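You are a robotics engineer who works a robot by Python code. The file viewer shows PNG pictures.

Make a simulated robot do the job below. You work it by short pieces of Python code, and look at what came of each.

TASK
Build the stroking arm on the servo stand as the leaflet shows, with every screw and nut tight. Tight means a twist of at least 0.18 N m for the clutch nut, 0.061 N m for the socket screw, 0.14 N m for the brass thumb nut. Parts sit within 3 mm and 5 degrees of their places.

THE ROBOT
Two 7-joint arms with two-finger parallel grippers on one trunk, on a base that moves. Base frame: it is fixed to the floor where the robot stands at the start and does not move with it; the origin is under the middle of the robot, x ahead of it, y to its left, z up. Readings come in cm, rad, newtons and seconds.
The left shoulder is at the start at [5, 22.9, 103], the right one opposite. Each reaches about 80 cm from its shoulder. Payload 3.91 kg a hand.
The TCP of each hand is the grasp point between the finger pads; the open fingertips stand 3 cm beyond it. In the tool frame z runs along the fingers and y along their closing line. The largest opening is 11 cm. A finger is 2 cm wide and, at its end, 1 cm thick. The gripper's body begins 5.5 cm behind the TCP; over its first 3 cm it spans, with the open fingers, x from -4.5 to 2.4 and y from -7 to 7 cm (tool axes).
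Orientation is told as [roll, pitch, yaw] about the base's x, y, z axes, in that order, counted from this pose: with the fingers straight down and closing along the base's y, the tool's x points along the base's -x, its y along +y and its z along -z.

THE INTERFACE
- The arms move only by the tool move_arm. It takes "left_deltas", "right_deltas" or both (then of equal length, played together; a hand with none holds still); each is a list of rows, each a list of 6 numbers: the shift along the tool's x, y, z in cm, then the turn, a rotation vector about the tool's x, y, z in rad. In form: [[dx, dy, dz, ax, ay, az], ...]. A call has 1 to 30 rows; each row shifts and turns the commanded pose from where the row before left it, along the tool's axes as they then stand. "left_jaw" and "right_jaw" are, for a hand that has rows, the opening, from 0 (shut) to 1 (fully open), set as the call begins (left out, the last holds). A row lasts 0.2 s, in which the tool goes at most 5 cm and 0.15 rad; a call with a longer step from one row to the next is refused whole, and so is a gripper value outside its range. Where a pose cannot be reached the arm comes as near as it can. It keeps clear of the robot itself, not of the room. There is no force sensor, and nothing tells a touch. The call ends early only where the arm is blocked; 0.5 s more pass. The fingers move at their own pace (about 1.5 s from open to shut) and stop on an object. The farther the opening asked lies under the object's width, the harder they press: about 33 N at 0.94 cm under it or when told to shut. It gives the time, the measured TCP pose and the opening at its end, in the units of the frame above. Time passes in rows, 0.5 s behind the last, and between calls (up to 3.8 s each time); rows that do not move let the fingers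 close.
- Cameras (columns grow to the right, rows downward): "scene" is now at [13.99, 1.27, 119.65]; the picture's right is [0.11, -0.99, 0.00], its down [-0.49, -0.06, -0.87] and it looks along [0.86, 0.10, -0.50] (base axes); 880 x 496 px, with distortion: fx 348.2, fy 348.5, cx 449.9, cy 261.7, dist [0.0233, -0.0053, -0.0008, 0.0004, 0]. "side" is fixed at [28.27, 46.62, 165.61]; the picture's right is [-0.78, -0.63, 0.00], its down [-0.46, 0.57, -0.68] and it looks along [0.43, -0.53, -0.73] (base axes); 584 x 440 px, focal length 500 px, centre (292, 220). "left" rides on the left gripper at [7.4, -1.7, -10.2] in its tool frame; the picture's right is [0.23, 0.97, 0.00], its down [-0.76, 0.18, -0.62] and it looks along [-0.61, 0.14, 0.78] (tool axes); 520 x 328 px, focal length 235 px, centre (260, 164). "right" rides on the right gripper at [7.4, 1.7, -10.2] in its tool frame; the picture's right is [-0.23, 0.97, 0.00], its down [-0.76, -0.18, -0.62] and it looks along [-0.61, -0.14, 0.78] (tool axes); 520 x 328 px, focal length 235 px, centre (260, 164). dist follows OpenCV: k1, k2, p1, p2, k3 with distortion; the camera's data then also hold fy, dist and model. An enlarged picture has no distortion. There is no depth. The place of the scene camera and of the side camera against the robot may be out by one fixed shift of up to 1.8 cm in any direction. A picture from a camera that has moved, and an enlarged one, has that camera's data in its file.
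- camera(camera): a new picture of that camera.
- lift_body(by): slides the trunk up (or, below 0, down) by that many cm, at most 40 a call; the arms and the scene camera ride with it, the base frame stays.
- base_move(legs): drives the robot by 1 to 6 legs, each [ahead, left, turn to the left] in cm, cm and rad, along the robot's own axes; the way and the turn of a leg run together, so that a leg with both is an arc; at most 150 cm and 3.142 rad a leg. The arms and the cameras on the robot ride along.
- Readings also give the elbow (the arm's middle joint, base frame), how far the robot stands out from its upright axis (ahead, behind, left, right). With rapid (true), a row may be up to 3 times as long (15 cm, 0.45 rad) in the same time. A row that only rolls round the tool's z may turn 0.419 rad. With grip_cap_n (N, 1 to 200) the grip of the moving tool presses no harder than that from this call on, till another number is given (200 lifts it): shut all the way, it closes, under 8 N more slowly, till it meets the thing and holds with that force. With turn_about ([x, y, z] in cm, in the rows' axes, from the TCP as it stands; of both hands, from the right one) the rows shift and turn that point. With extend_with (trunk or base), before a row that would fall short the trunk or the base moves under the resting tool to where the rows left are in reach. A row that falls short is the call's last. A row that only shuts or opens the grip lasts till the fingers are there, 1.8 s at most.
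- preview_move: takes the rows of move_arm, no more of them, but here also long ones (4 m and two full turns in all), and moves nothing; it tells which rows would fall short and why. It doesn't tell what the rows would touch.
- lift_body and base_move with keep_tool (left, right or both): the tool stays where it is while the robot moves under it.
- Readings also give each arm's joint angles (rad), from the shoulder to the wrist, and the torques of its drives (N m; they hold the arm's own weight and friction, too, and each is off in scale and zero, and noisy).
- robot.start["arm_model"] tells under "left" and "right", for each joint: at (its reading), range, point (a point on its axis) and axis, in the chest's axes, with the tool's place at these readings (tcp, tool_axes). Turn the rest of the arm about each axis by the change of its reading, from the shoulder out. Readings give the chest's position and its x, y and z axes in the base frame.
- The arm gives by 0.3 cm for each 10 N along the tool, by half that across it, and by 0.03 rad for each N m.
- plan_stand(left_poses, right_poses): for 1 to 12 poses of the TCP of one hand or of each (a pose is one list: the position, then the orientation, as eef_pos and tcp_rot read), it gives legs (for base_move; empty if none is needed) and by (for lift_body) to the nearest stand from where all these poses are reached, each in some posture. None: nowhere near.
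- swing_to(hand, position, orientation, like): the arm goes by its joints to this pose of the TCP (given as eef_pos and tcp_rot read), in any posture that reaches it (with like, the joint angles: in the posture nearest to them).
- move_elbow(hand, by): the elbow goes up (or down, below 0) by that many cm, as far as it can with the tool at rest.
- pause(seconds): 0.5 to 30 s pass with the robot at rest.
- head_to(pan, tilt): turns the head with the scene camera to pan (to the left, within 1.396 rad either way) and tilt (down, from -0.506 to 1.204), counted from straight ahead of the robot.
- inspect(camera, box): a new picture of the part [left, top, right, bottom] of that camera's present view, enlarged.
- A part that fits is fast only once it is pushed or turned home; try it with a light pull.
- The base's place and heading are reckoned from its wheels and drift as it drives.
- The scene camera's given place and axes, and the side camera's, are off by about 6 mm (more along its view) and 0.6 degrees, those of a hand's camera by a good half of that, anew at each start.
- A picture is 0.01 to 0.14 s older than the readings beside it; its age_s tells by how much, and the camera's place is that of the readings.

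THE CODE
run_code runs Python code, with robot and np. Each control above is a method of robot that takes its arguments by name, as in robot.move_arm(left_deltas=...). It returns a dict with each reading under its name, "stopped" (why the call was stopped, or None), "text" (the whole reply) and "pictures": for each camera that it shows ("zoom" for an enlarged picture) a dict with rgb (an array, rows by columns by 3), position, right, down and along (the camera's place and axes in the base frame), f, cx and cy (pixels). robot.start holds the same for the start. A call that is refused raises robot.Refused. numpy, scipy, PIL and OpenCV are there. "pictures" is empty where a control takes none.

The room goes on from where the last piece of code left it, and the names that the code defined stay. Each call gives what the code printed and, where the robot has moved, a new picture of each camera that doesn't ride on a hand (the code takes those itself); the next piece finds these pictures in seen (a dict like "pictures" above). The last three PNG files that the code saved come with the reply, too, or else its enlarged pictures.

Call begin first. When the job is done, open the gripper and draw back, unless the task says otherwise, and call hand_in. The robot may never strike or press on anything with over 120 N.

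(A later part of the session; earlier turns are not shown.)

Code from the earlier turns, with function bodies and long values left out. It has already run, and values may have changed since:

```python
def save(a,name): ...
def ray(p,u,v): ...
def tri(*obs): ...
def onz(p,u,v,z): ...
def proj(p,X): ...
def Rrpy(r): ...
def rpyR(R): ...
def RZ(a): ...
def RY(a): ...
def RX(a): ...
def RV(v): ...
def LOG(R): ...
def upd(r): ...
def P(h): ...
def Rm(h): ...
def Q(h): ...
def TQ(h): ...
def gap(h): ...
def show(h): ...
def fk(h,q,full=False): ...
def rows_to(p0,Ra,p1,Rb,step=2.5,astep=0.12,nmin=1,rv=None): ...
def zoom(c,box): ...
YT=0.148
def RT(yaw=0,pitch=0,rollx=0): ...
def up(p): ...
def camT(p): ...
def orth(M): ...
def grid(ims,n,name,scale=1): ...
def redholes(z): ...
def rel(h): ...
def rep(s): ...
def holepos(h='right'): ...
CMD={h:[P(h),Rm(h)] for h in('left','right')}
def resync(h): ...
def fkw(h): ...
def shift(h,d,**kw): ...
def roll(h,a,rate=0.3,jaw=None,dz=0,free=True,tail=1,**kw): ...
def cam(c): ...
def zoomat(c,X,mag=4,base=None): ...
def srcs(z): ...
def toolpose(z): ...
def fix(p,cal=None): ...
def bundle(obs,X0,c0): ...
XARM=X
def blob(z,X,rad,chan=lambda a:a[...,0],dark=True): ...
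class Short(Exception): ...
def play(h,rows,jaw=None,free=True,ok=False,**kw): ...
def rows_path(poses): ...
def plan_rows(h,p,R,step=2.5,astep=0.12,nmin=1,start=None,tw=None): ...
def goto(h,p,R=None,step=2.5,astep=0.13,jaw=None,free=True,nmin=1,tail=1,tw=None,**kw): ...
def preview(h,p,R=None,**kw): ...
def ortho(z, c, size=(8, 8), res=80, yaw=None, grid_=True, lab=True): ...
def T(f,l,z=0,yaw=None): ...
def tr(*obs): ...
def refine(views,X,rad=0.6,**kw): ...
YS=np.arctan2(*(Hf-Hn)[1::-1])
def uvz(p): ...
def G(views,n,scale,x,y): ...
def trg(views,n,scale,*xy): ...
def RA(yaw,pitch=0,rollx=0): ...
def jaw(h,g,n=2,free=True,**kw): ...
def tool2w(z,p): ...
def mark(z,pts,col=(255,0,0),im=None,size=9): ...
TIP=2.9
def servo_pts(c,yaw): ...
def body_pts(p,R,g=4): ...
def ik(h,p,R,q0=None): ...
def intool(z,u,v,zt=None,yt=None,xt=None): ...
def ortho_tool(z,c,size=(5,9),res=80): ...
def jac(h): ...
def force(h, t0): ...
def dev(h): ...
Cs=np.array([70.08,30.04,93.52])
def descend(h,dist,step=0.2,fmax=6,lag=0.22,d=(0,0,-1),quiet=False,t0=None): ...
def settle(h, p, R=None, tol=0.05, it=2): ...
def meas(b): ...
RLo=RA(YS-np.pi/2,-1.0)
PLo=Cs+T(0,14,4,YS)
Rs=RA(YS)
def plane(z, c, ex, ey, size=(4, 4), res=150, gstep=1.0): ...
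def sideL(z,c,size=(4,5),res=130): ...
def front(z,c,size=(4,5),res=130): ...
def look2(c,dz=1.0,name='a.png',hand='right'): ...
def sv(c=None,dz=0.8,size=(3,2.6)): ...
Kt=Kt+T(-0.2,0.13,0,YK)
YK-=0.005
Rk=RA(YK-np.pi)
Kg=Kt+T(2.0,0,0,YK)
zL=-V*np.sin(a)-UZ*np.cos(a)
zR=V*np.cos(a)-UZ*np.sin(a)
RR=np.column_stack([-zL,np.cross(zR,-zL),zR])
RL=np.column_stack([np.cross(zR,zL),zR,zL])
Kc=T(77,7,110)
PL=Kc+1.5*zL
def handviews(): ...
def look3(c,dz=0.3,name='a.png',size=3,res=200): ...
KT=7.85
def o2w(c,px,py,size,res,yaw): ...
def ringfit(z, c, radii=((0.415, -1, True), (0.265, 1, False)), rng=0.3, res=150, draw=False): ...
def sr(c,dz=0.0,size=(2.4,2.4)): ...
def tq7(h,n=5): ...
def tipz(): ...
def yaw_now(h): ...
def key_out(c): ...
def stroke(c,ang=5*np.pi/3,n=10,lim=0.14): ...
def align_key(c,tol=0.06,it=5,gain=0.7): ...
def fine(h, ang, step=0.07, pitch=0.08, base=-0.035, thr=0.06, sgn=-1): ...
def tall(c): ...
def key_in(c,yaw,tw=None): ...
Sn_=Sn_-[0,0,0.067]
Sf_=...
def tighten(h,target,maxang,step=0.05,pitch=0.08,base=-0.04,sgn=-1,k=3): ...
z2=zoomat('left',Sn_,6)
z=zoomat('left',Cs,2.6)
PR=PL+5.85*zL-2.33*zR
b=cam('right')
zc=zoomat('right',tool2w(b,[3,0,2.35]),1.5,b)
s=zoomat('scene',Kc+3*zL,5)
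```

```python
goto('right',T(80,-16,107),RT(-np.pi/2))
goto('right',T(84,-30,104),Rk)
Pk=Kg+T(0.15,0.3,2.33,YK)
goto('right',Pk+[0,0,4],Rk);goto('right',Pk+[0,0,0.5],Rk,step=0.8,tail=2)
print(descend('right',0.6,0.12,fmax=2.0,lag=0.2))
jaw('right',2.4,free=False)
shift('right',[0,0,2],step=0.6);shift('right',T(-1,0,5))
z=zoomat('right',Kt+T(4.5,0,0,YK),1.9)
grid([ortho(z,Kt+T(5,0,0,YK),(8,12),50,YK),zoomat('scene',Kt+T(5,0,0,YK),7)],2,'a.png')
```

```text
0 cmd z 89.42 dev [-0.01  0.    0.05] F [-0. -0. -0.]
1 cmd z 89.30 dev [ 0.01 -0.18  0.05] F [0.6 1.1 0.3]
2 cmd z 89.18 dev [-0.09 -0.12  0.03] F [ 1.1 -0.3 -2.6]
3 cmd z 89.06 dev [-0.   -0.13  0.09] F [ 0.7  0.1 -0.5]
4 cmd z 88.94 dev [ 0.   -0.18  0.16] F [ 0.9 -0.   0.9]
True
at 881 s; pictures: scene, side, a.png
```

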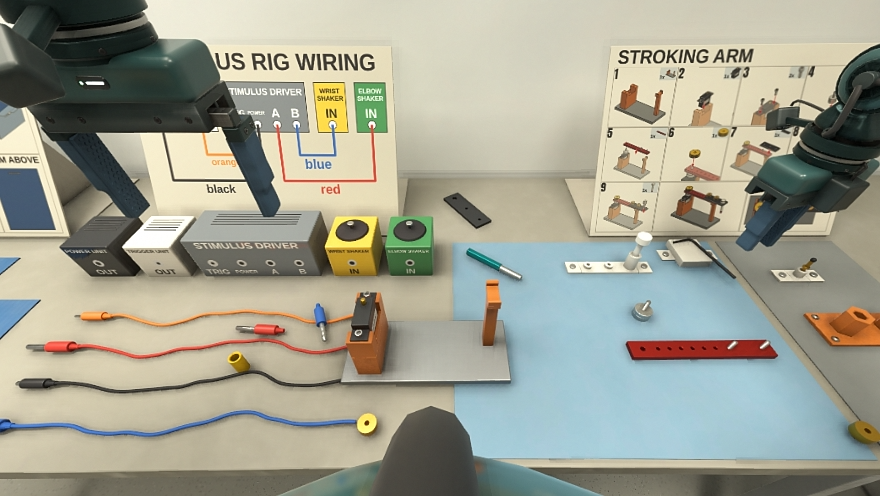

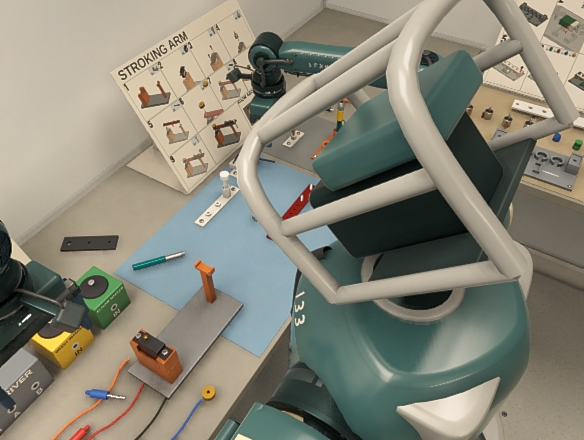

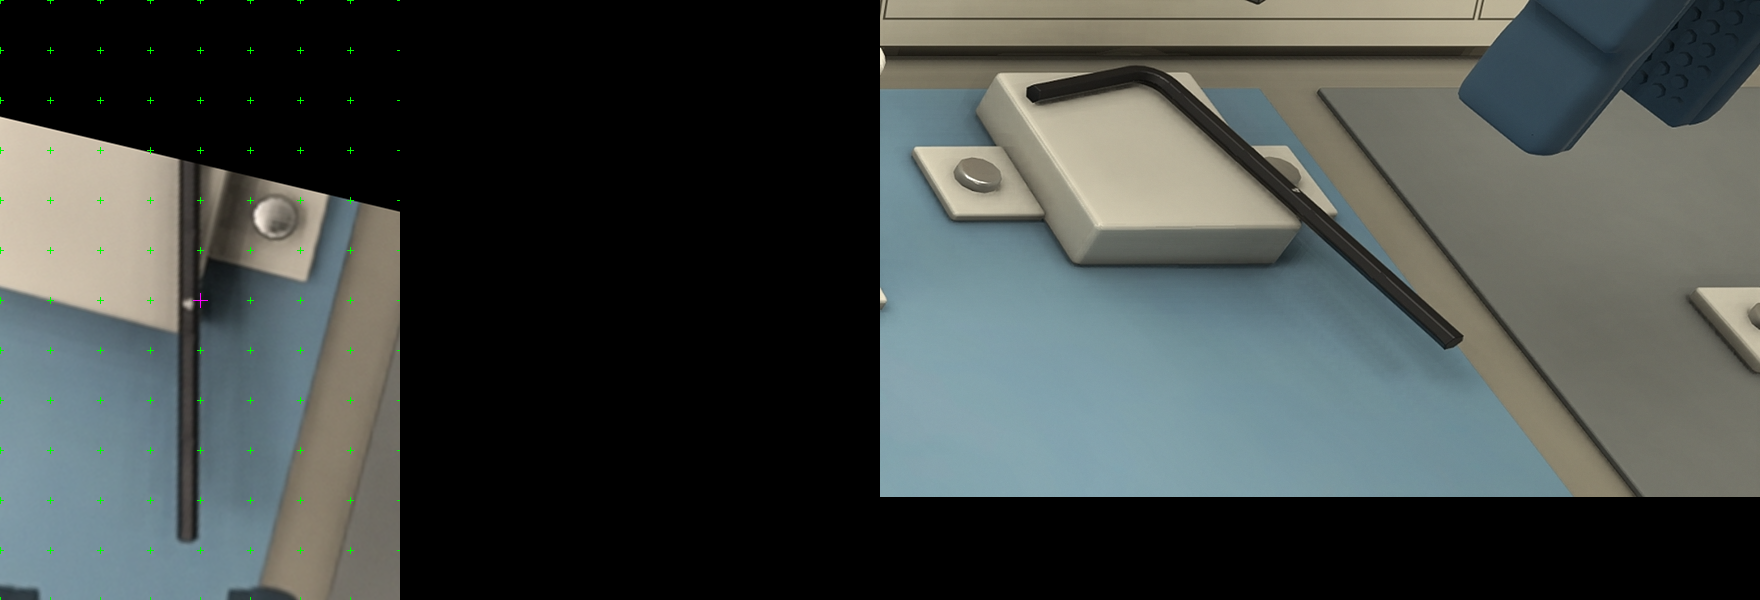

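```python
Hb=np.array([80.9,-6.3,87.0])
VH=[]
goto('right',T(80,-25,100),RT(-2.0),jaw=1)
for (u,v,h,yaw) in [(79,-20,96,-2.9),(79,-19,96,-1.5),(79,-18,96,0)]:
    goto('right',T(u,v,h),RT(yaw));VH.append(zoomat('right',Hb,5))
s=zoomat('scene',Hb,14)
grid(VH,3,'a.png',1.2);grid([s],1,'b.png')
```

```text
at 890 s; pictures: scene, side, a.png, b.png
```

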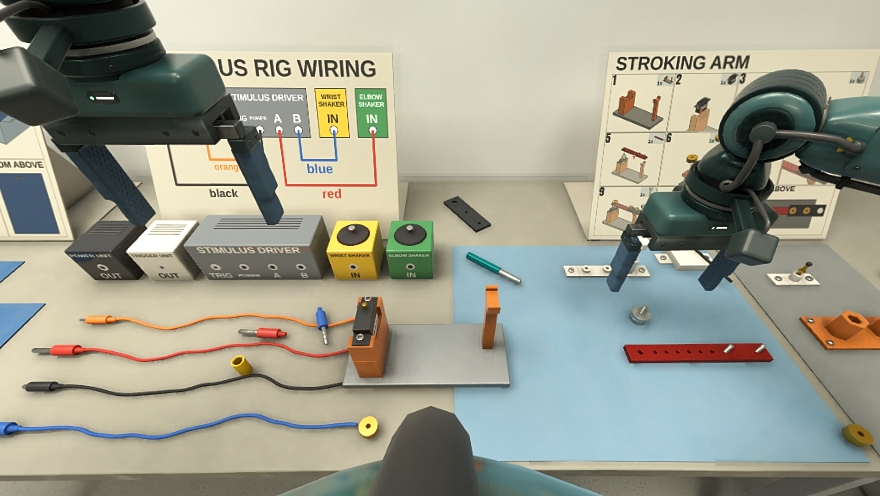

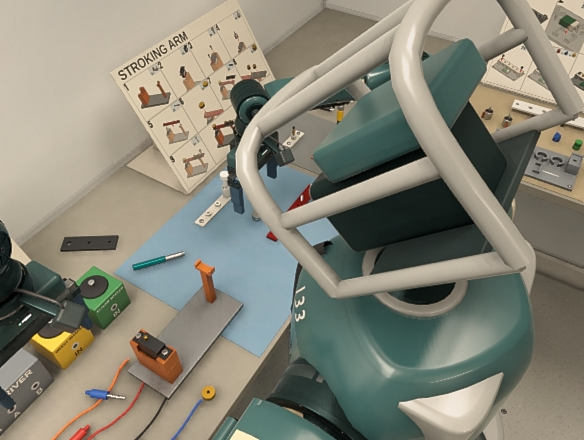

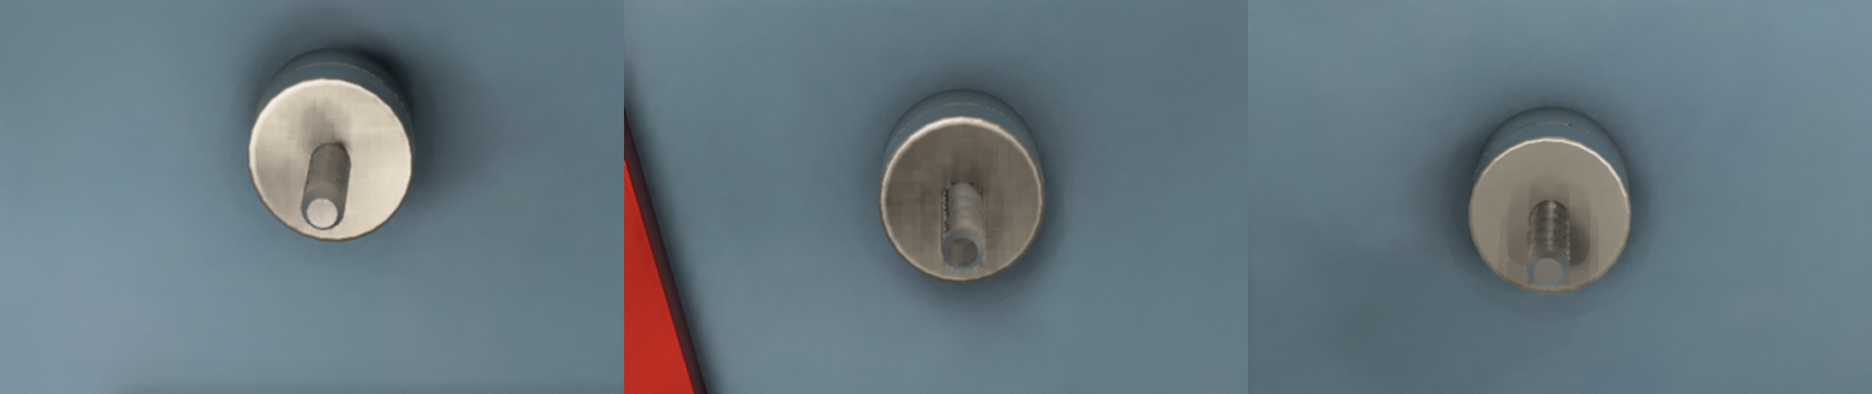

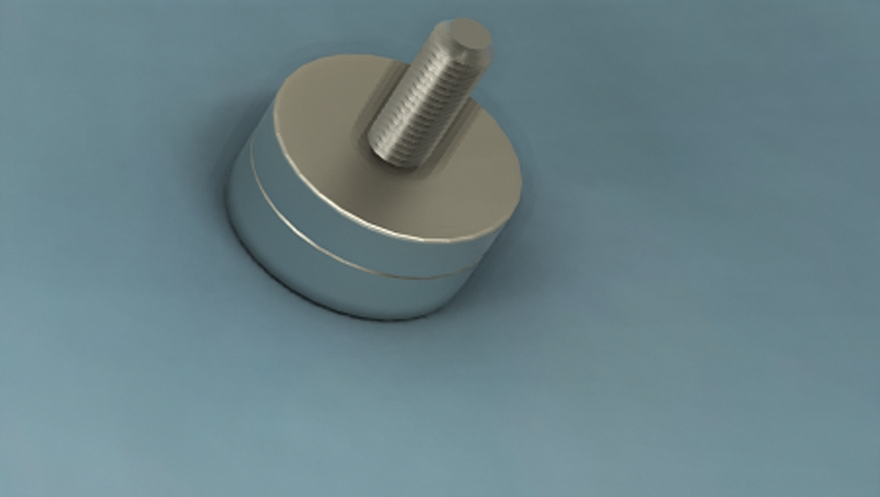

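```python
ht,e=trg(VH,3,1.2,(331,159),(962,199),(1549,215));st,e2=trg(VH,3,1.2,(322,213),(962,252),(1548,271));print(ht,e,st,e2)
im=ortho(VH[1],ht,(3.4,3.4),150)
Rg=RT(0)
goto('right',ht+[0,0,TIP+4],Rg,jaw=4.2/11)
goto('right',ht+[0,0,TIP+0.5],Rg,step=1,tail=2)
z=zoomat('right',ht,4.5);X,sc_,im2=ringfit(z,ht,radii=((1.1,0,False),),rng=0.3);print(uvz(X-ht),sc_,uvz(fix(z)['tool'][0]-X))
grid([im,im2],2,'a.png')
```

```text
[81.305 -6.499 86.559] [0.013, 0.033, 0.023] [81.293 -6.498 88.58 ] [0.024, 0.043, 0.023]
[ 0.    -0.135  0.   ] 1.693655895354485 [0.017 0.118 3.4  ]
at 892 s; pictures: scene, side, a.png
```

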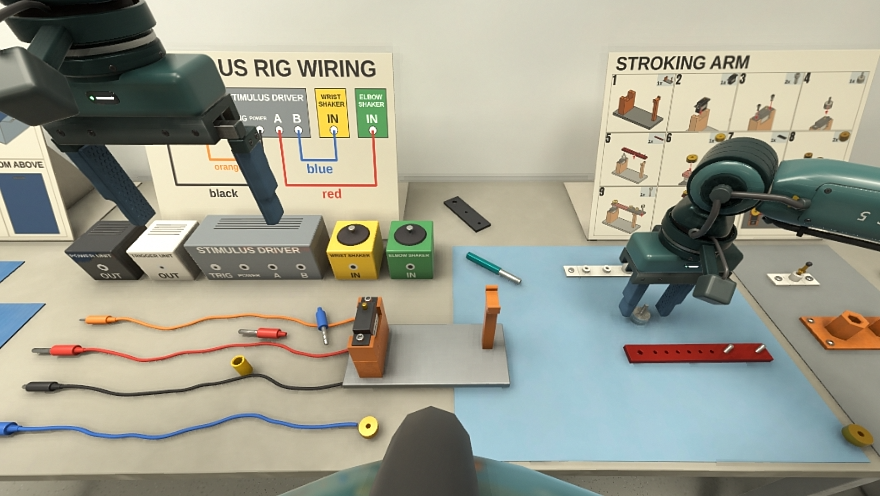

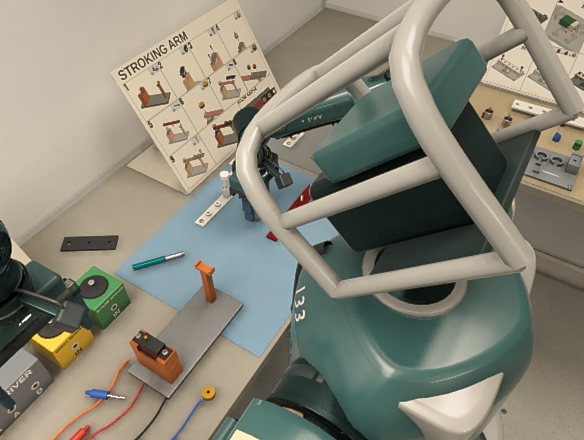

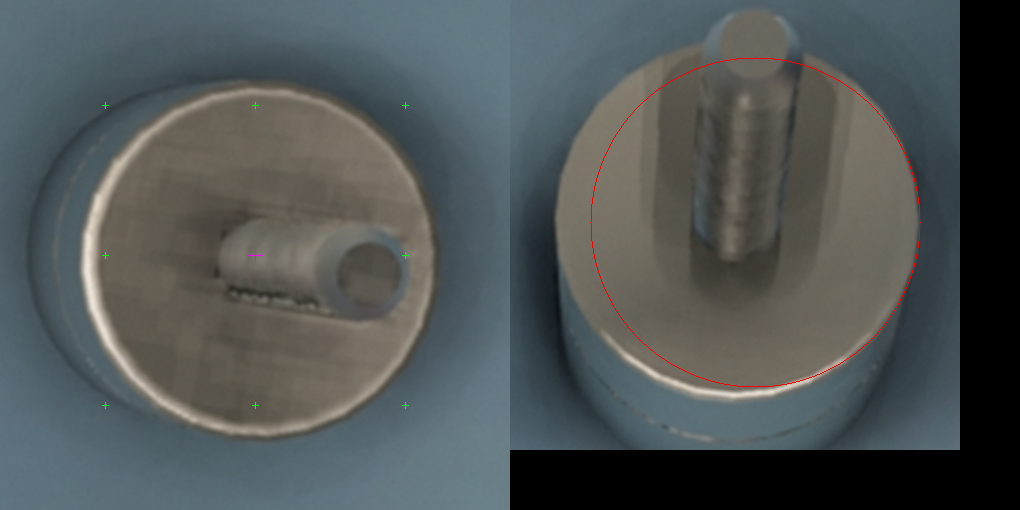

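```python
shift('right',[0,0,-1.5],step=0.4,tail=2)
print(jaw('right',0,free=False))
z=zoomat('right',ht,4.5);X,sc_,im2=ringfit(z,ht,radii=((1.2,0,False),),rng=0.3);t,R=fix(z)['tool'];HubT=R.T@(X-t);print(HubT)
shift('right',[0,0,2],step=0.6);shift('right',[0,0,13])
goto('left',PLo+[0,0,6],RLo);goto('left',PLo+T(1,0,0),RLo);show('left')
Sh=Cs+T(1.05,0,1.75,YS)  # shaft top
goto('right',T(80,0,106),Rs);goto('right',Sh+[0,0,9],Rs)
goto('right',Sh+[0,0,HubT[2]+1.35+1.0],Rs,tail=2)
def look2(c,dz=1.0,name='a.png',hand='right',size=4,res=150,mag=6):
    zl=zoomat('left',c+[0,0,dz],mag);zr=zoomat(hand,c+[0,0,0.5],mag*0.8);s=zoomat('scene',c+[0,0,dz],mag*2)
    grid([sideL(zl,c+[0,0,dz],(size,size),res),ortho(zr,c,(size,size),res,YS),front(s,c+[0,0,dz],(size,size),res)],3,name)
    print('tool',RZ(-YS)@(fix(zr)['tool'][0]-c))
    return zl,zr,s
zl,zr,s=look2(Sh,1.0,size=5,res=120)
```

```text
2.27
[-0.071 -0.03   1.961]
left p [69.31 44.02 97.48] rpy [ 0.001 -1.    -1.441] gap 11.02 q [ 1.227  1.395 -1.443  1.937  2.447 -1.028 -1.428] tq [7.74 3.47 6.38 0.85 0.62 0.05 0.05]
tool [-0.028 -0.113  4.298]
at 907 s; pictures: scene, side, a.png
```

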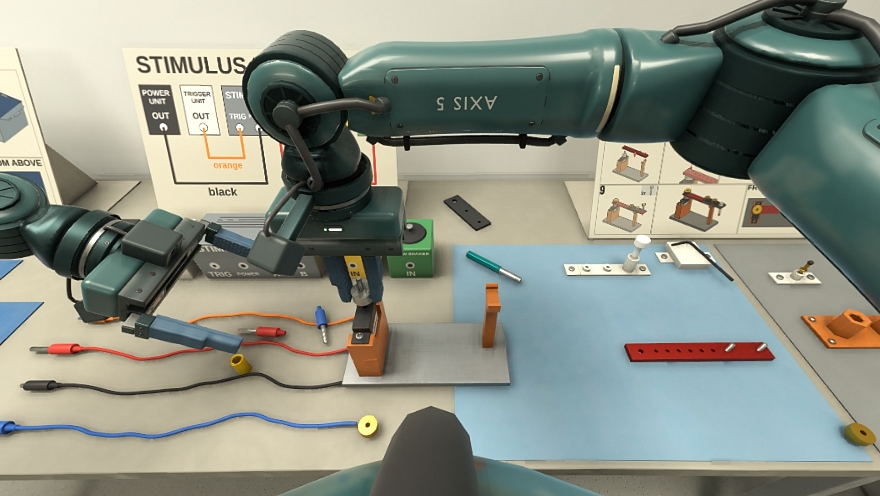

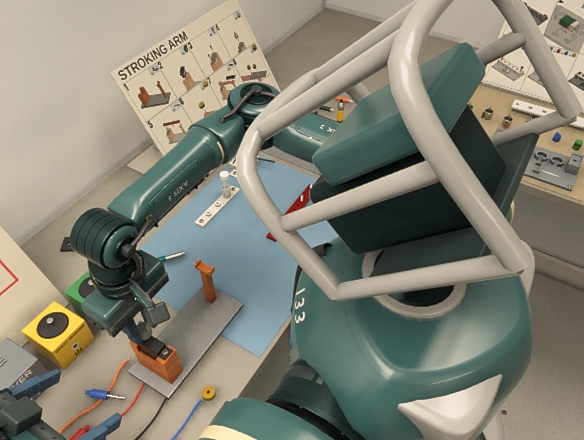

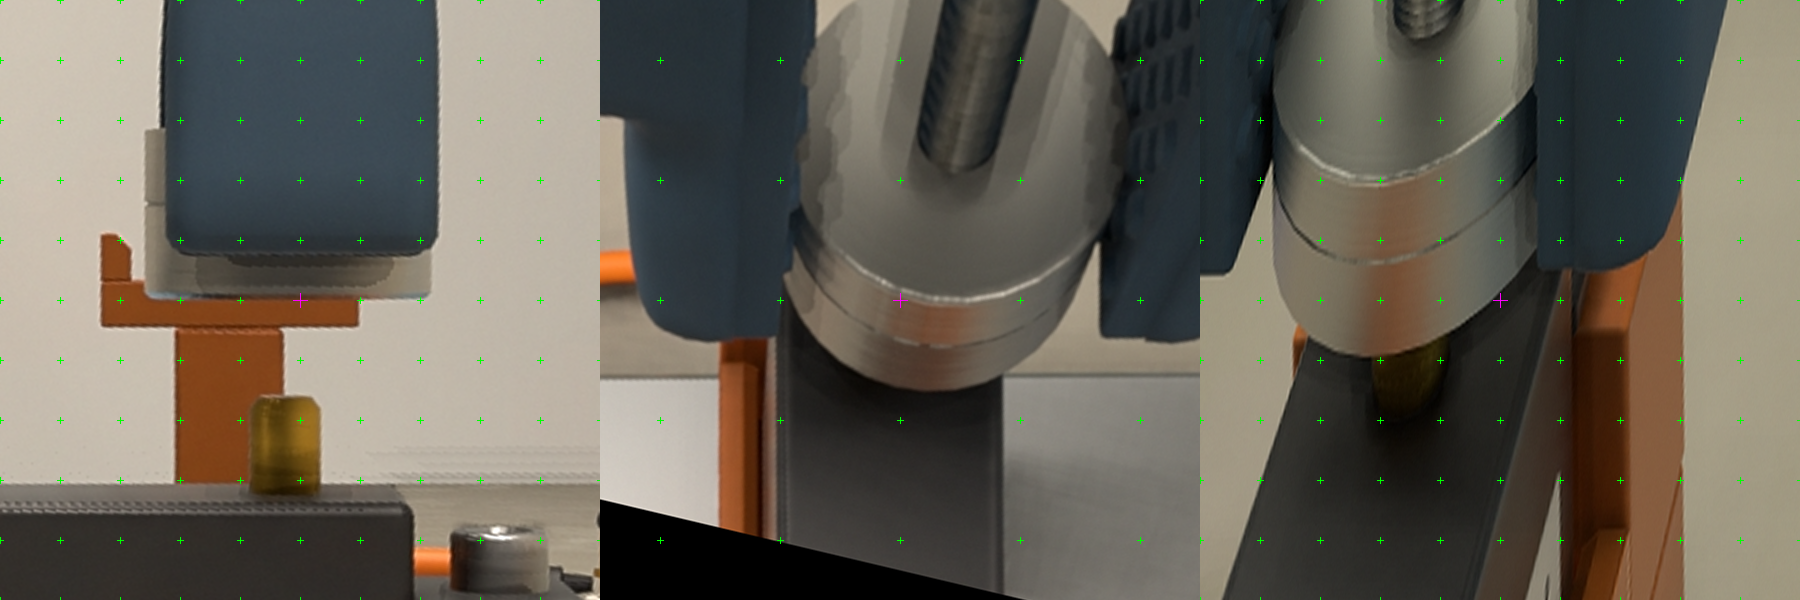

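```python
shift('right',T(-0.05,0.12,-0.62,YS),step=0.25,tail=2,free=False)
zl,zr,s=look2(Sh,0.3,size=4,res=150)
```

```text
tool [0.028 0.045 3.65 ]
at 908 s; pictures: scene, side, a.png
```

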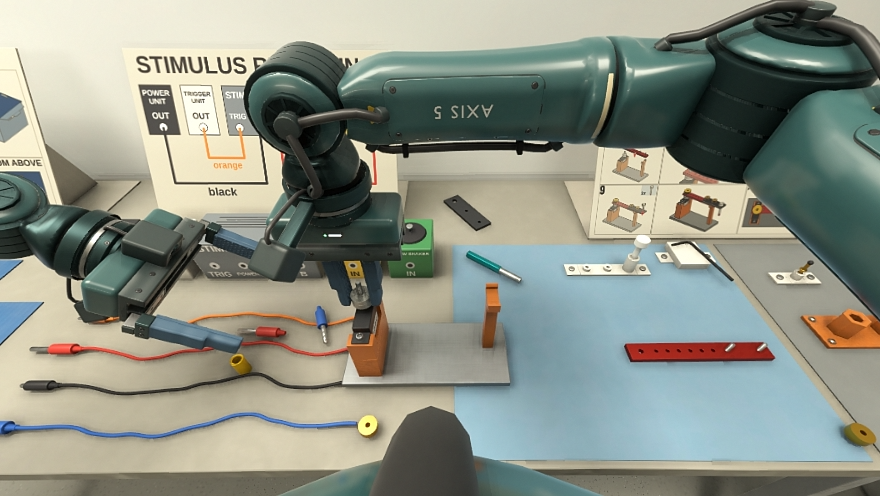

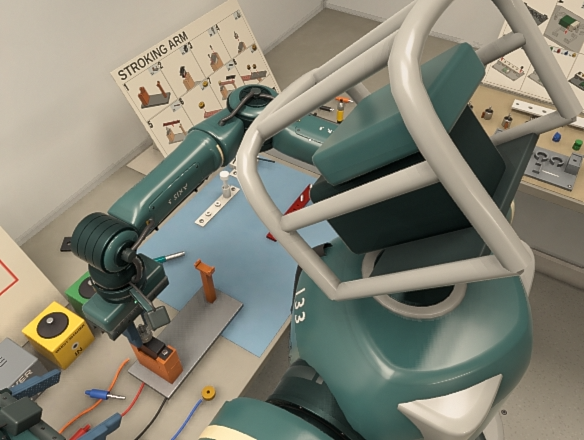

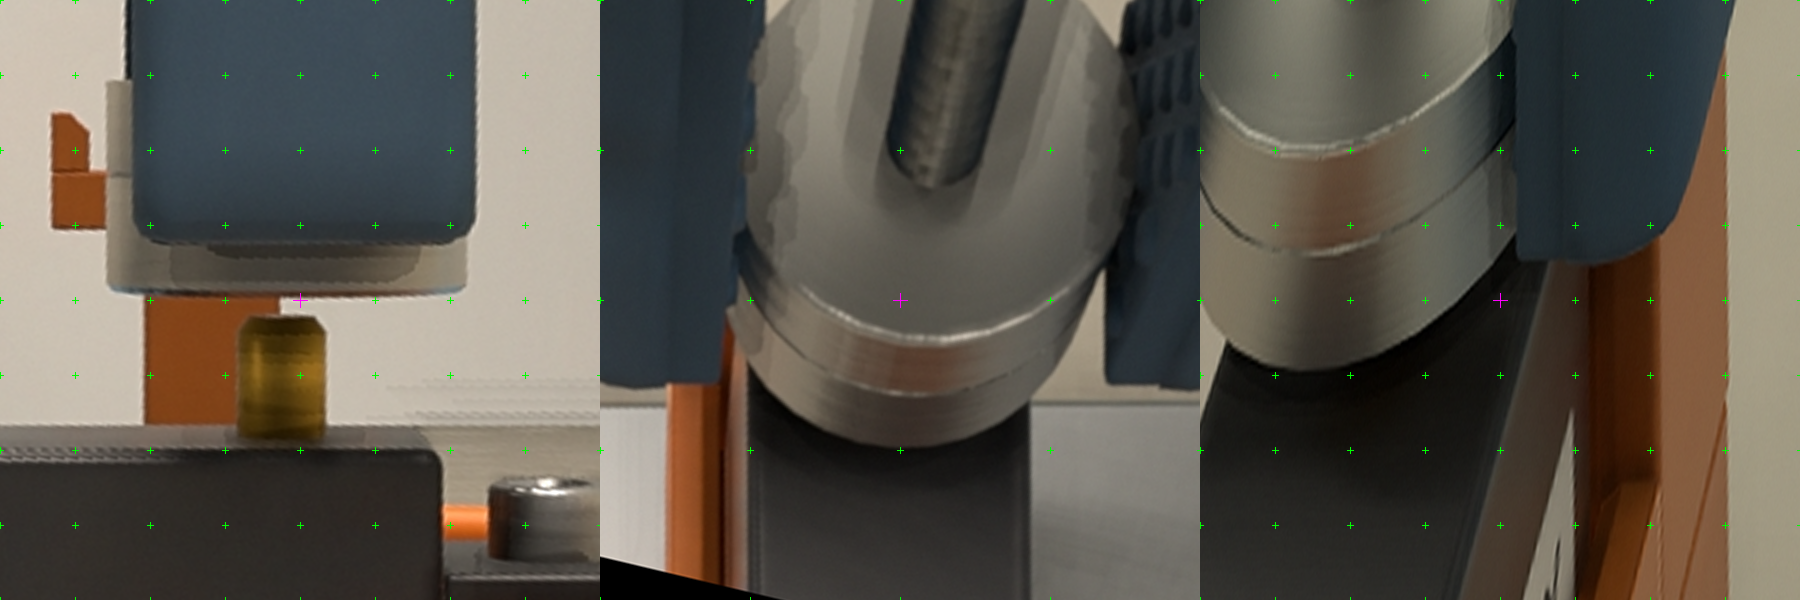

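```python
shift('right',T(-0.02,-0.02,0,YS),free=False)
t0=TQ('right').copy()
print(descend('right',1.2,0.1,fmax=7,lag=0.35,t0=t0))
zl,zr,s=look2(Sh,0.0,size=4,res=150)
```

```text
0 cmd z 98.86 dev [-0.08  0.02  0.05] F [-0.4 -0.9  1.5]
1 cmd z 98.76 dev [-0.08  0.02  0.06] F [-0.4 -0.7  0.2]
2 cmd z 98.66 dev [-0.04  0.03 -0.01] F [-0.4 -0.8  1.8]
3 cmd z 98.56 dev [-0.05  0.02 -0.02] F [ 0.2 -1.2  2. ]
4 cmd z 98.46 dev [ 0.05 -0.06 -0.  ] F [-0.2 -0.9  1.2]
5 cmd z 98.36 dev [-0.03  0.04 -0.01] F [-0.1 -1.   1.8]
6 cmd z 98.26 dev [-0.01  0.04  0.09] F [-0.7 -0.4  0.1]
7 cmd z 98.16 dev [-0.02  0.02  0.13] F [ 0.6 -2.6  1.6]
8 cmd z 98.06 dev [0.04 0.   0.04] F [ 0.4 -3.1  2.7]
9 cmd z 97.96 dev [0.07 0.01 0.14] F [ 0.3 -3.6  1.9]
10 cmd z 97.86 dev [ 0.01 -0.    0.18] F [ 1.8 -4.9  5.3]
11 cmd z 97.76 dev [ 0.04 -0.03  0.27] F [ 0.5 -4.4  6.2]
True
tool [-0.029  0.04   2.708]
at 915 s; pictures: scene, side, a.png
```

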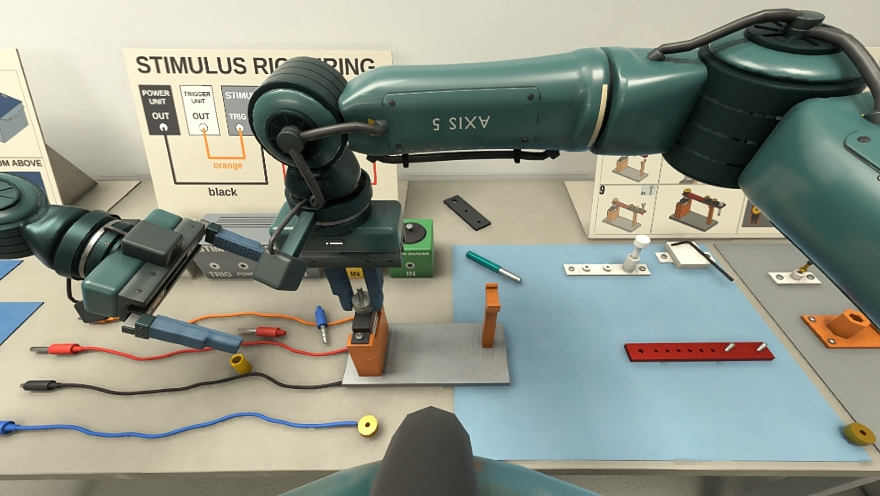

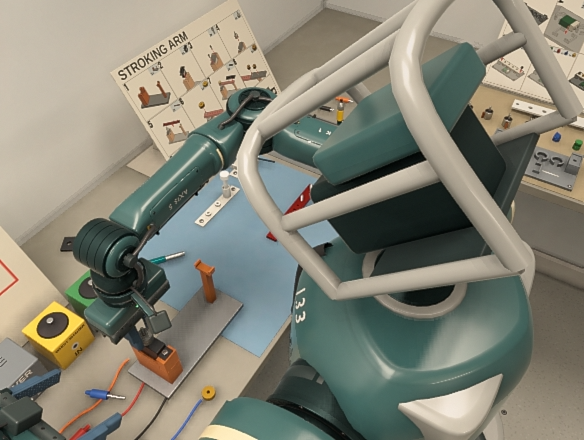

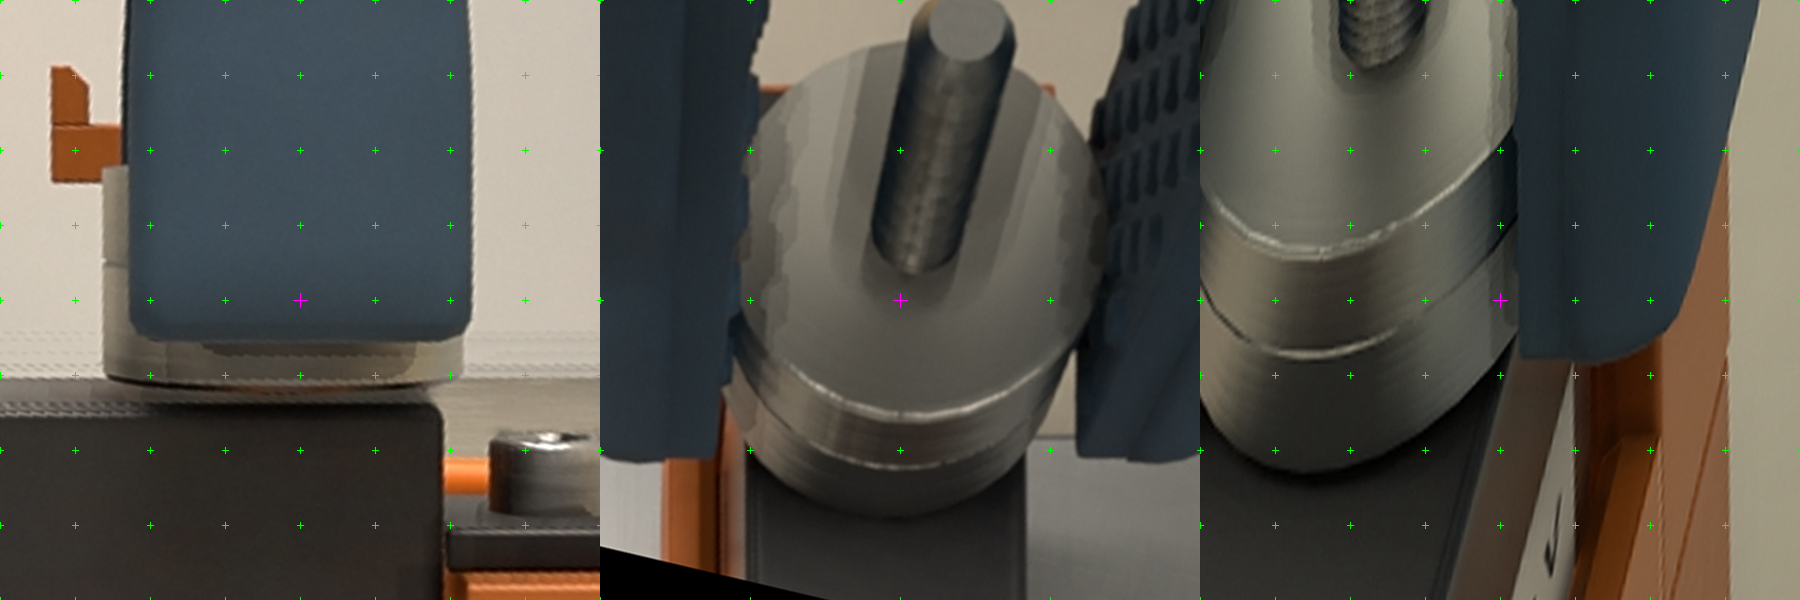

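```python
def sv2(c,size=(4,2.4)): return sideL(zoomat('left',c,6),c,size,150)
ims=[sv2(Sh-[0,0,0.4])]
print(descend('right',0.6,0.1,fmax=15,lag=0.7,t0=t0));ims.append(sv2(Sh-[0,0,0.4]))
z0=CMD['right'][0][2]
for i in range(9):
    shift('right',[0,0,0.1],free=False);F=force('right',t0);print('up %.2f'%CMD['right'][0][2],np.round(dev('right'),2),np.round(F,1))
    if F[2]<-4: break
ims.append(sv2(Sh-[0,0,0.4]))
grid(ims,3,'a.png')
```

```text
0 cmd z 97.66 dev [0.01 0.   0.11] F [ 0.8 -4.8  7.6]
1 cmd z 97.56 dev [-0.03  0.03  0.21] F [ 0.6 -5.4 10.1]
2 cmd z 97.46 dev [-0.07  0.05  0.36] F [ 0.3 -6.8 15.3]
False
up 97.56 [-0.   -0.02  0.52] [ 0.4 -5.9 11.8]
up 97.66 [-0.   -0.04  0.44] [ 0.7 -5.5 10.2]
up 97.76 [ 0.   -0.04  0.33] [ 0.4 -5.2  8.6]
up 97.86 [ 0.01 -0.04  0.23] [ 0.5 -4.7  6.1]
up 97.96 [ 0.04 -0.03  0.16] [ 0.6 -4.5  3.3]
up 98.06 [-0.   -0.05  0.06] [ 0.5 -1.3  0.8]
up 98.16 [ 0.02 -0.07 -0.07] [-3.4 -1.2 -1.4]
up 98.26 [ 0.04 -0.06 -0.17] [-3.9 -1.1 -3.4]
up 98.36 [-0.01 -0.06 -0.25] [-2.5 -0.4 -6.2]
at 921 s; pictures: scene, side, a.png
```

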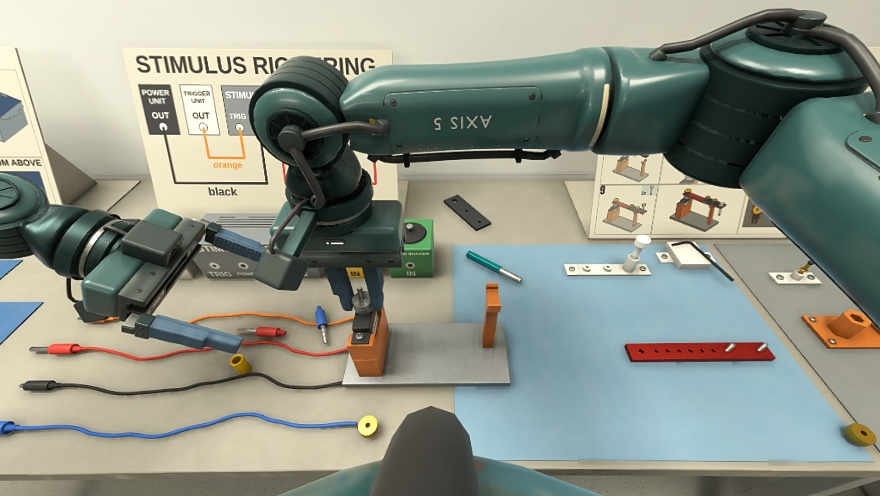

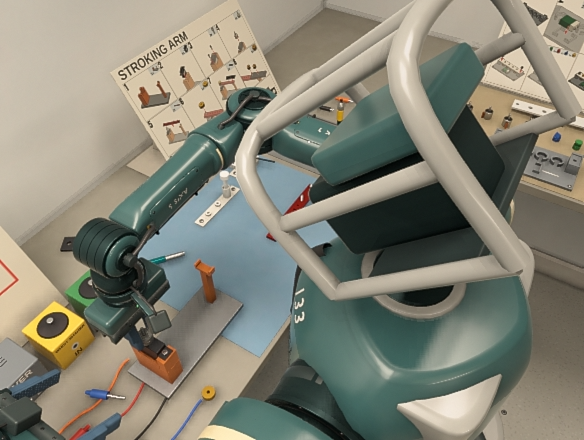

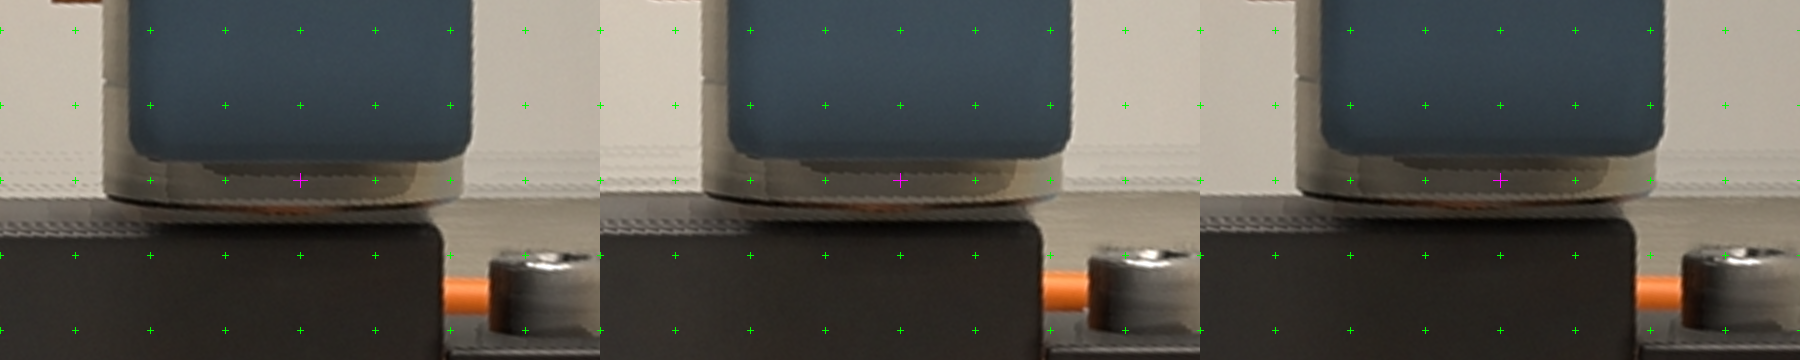

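```python
shift('right',[0,0,-0.28],free=False)
jaw('right',5,free=False);shift('right',[0,0,4.5],step=1)
Po=T(74.6,3.9,96.8)
VQ=[];VD=[]
for (u,v,h,yaw) in [(75,11,104,-1.57),(78,8,104,0),(75,12,104,1.3-2*np.pi)]:
    goto('right',T(u,v,h),RT(yaw),jaw=1);b=cam('right');VQ.append(zoomat('right',Po,4,b));VD.append(zoomat('right',Sh+[0,0,1.5],4,b))
zl=zoomat('left',Sh+[0,0,1.2],5)
grid(VQ+VD,3,'a.png',1.2);grid([sideL(zl,Sh+[0,0,1.2],(5,5),150)],1,'b.png')
```

```text
at 933 s; pictures: scene, side, a.png, b.png
```

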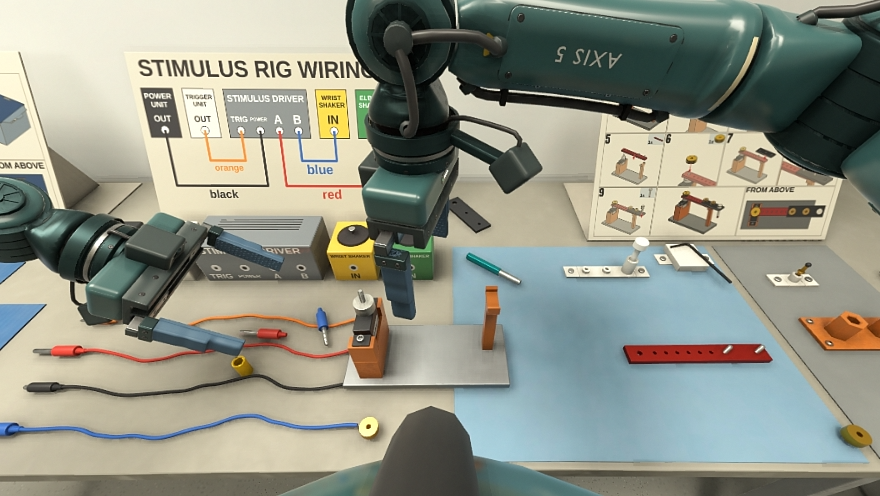

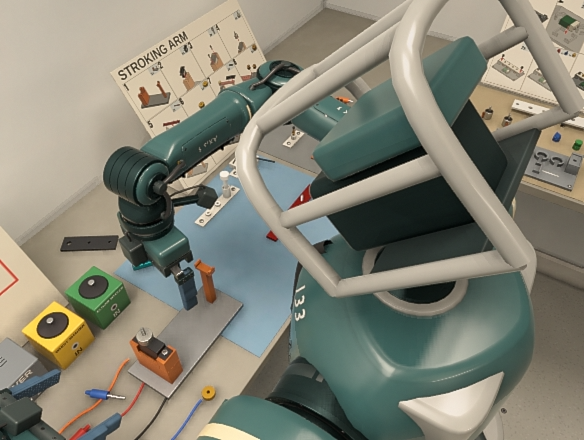

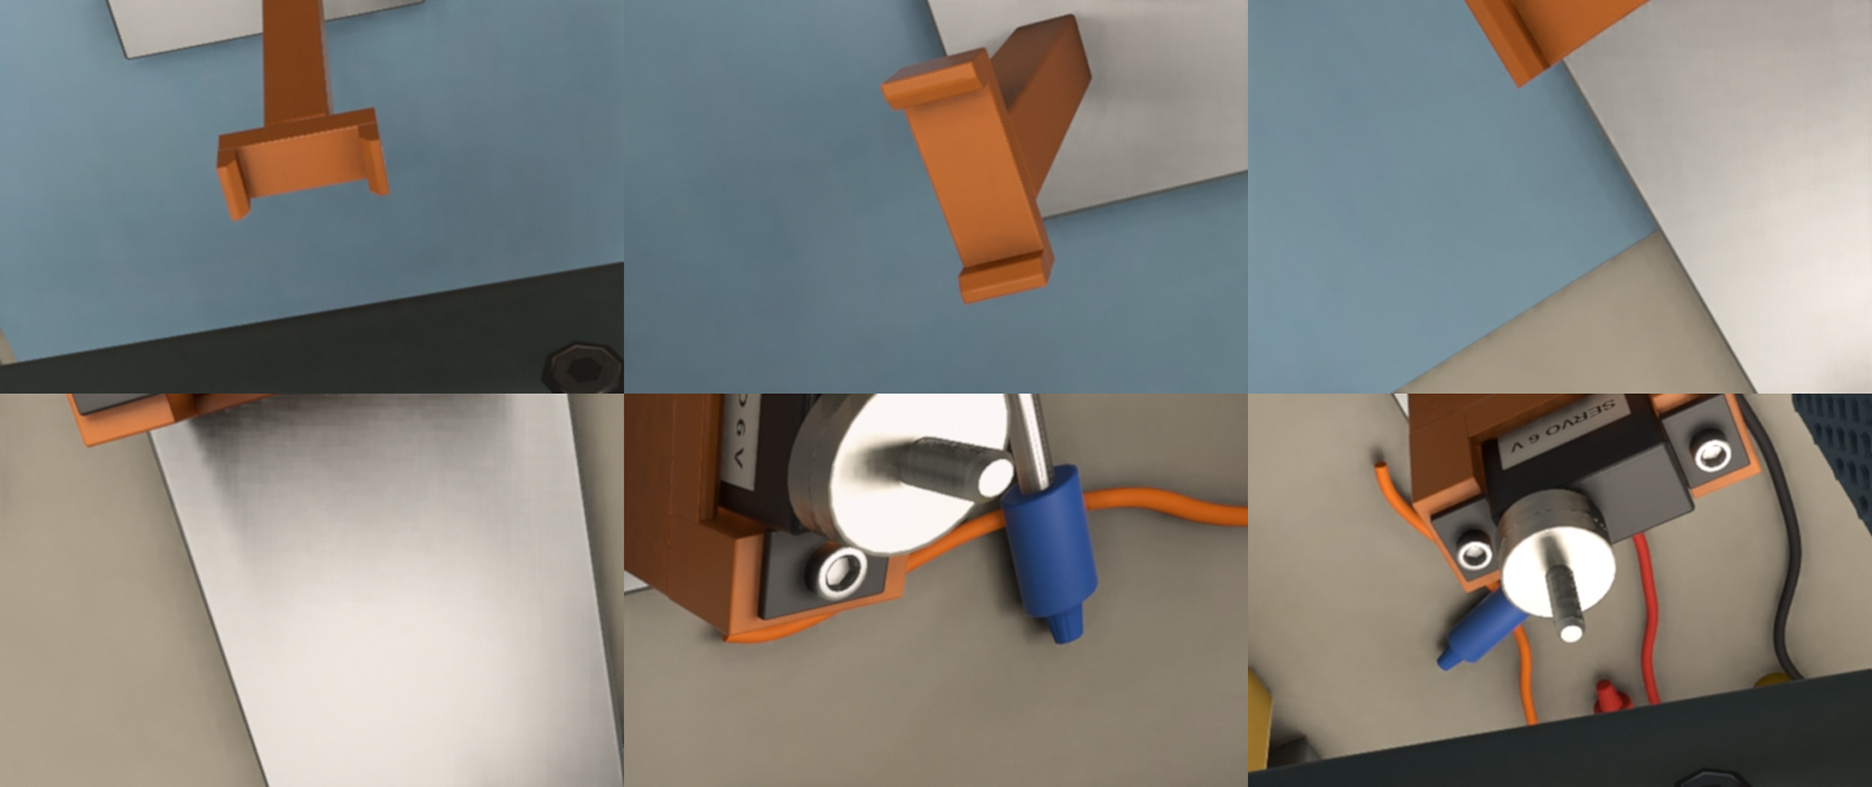

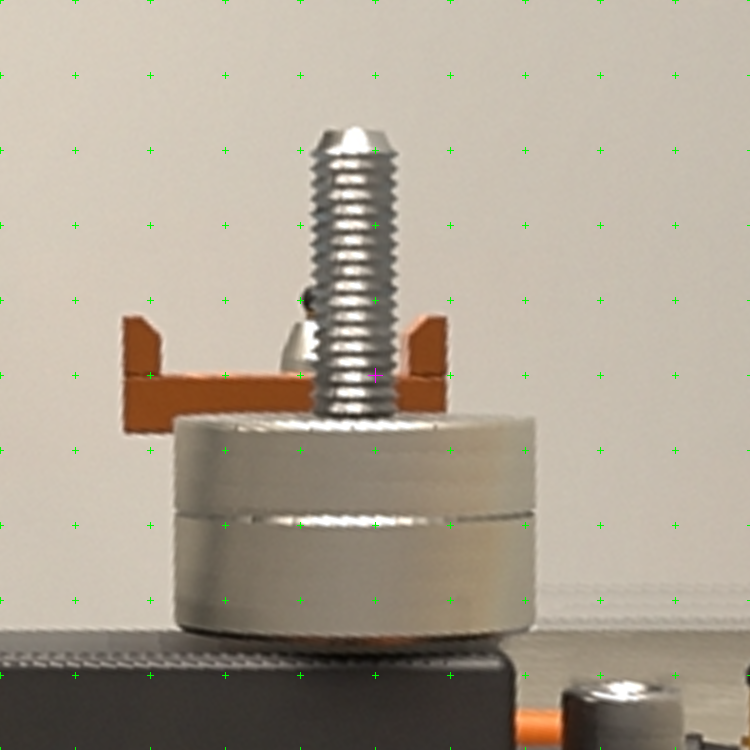

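```python
A=VQ+VD
stud,e=trg(A,3,1.2,(995,477),(1571,633));print('stud top',stud,RZ(-YS)@(stud-Cs),e)
for nm,pp in {'near-left floor':((240,147),(983,90)),'far-left floor':((360,128),(1040,249)),'far-right floor':((367,177),(965,266)),'near-right floor':((250,197),(907,108))}.items():
    x,e=trg(A,3,1.2,*pp);print(nm,RZ(-YS)@(x-Cs),x[2],e)
Cr=Cs+T(1.05,-15,2.5,YS)
o=[ortho(z,Cr,(4,5),120,YS) for z in VQ[:2]]
goto('right',T(76,-8,106),RT(-np.pi/2))
Ah=XARM[0].copy();d=XARM[6]-XARM[0];YA=np.arctan2(d[1],d[0]);print(YA-YT)
Ra_=RA(YA)
goto('right',Ah+T(5.5,0,TIP+7,YA),Ra_);za=zoomat('right',Ah+T(5,0,0,YA),1.8)
goto('right',Ah+T(13,0,TIP+8,YA),Ra_);zb=zoomat('right',Ah+T(13,0,0,YA),1.8)
grid(o,2,'a.png');grid([ortho(z,Ah+T(8,0,0,YA),(22,5),80,YA+np.pi/2) for z in(za,zb)],1,'b.png');grid([zoomat('scene',Ah+T(8,0,0,YA),4.5)],1,'c.png')
```

```text
stud top [71.086 30.248 98.054] [1.024 0.072 4.534] [0.002, 0.002]
near-left floor [ -0.152 -14.328   2.73 ] 96.2498260517288 [0.049, 0.049]
far-left floor [  2.3   -14.275   2.841] 96.36087382223455 [0.002, 0.002]
far-right floor [  2.265 -15.537   2.883] 96.40294464294756 [0.025, 0.025]
near-right floor [ -0.199 -15.465   2.98 ] 96.50004643758915 [0.046, 0.046]
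-1.571043596744062
at 941 s; pictures: scene, side, a.png, b.png, c.png
```

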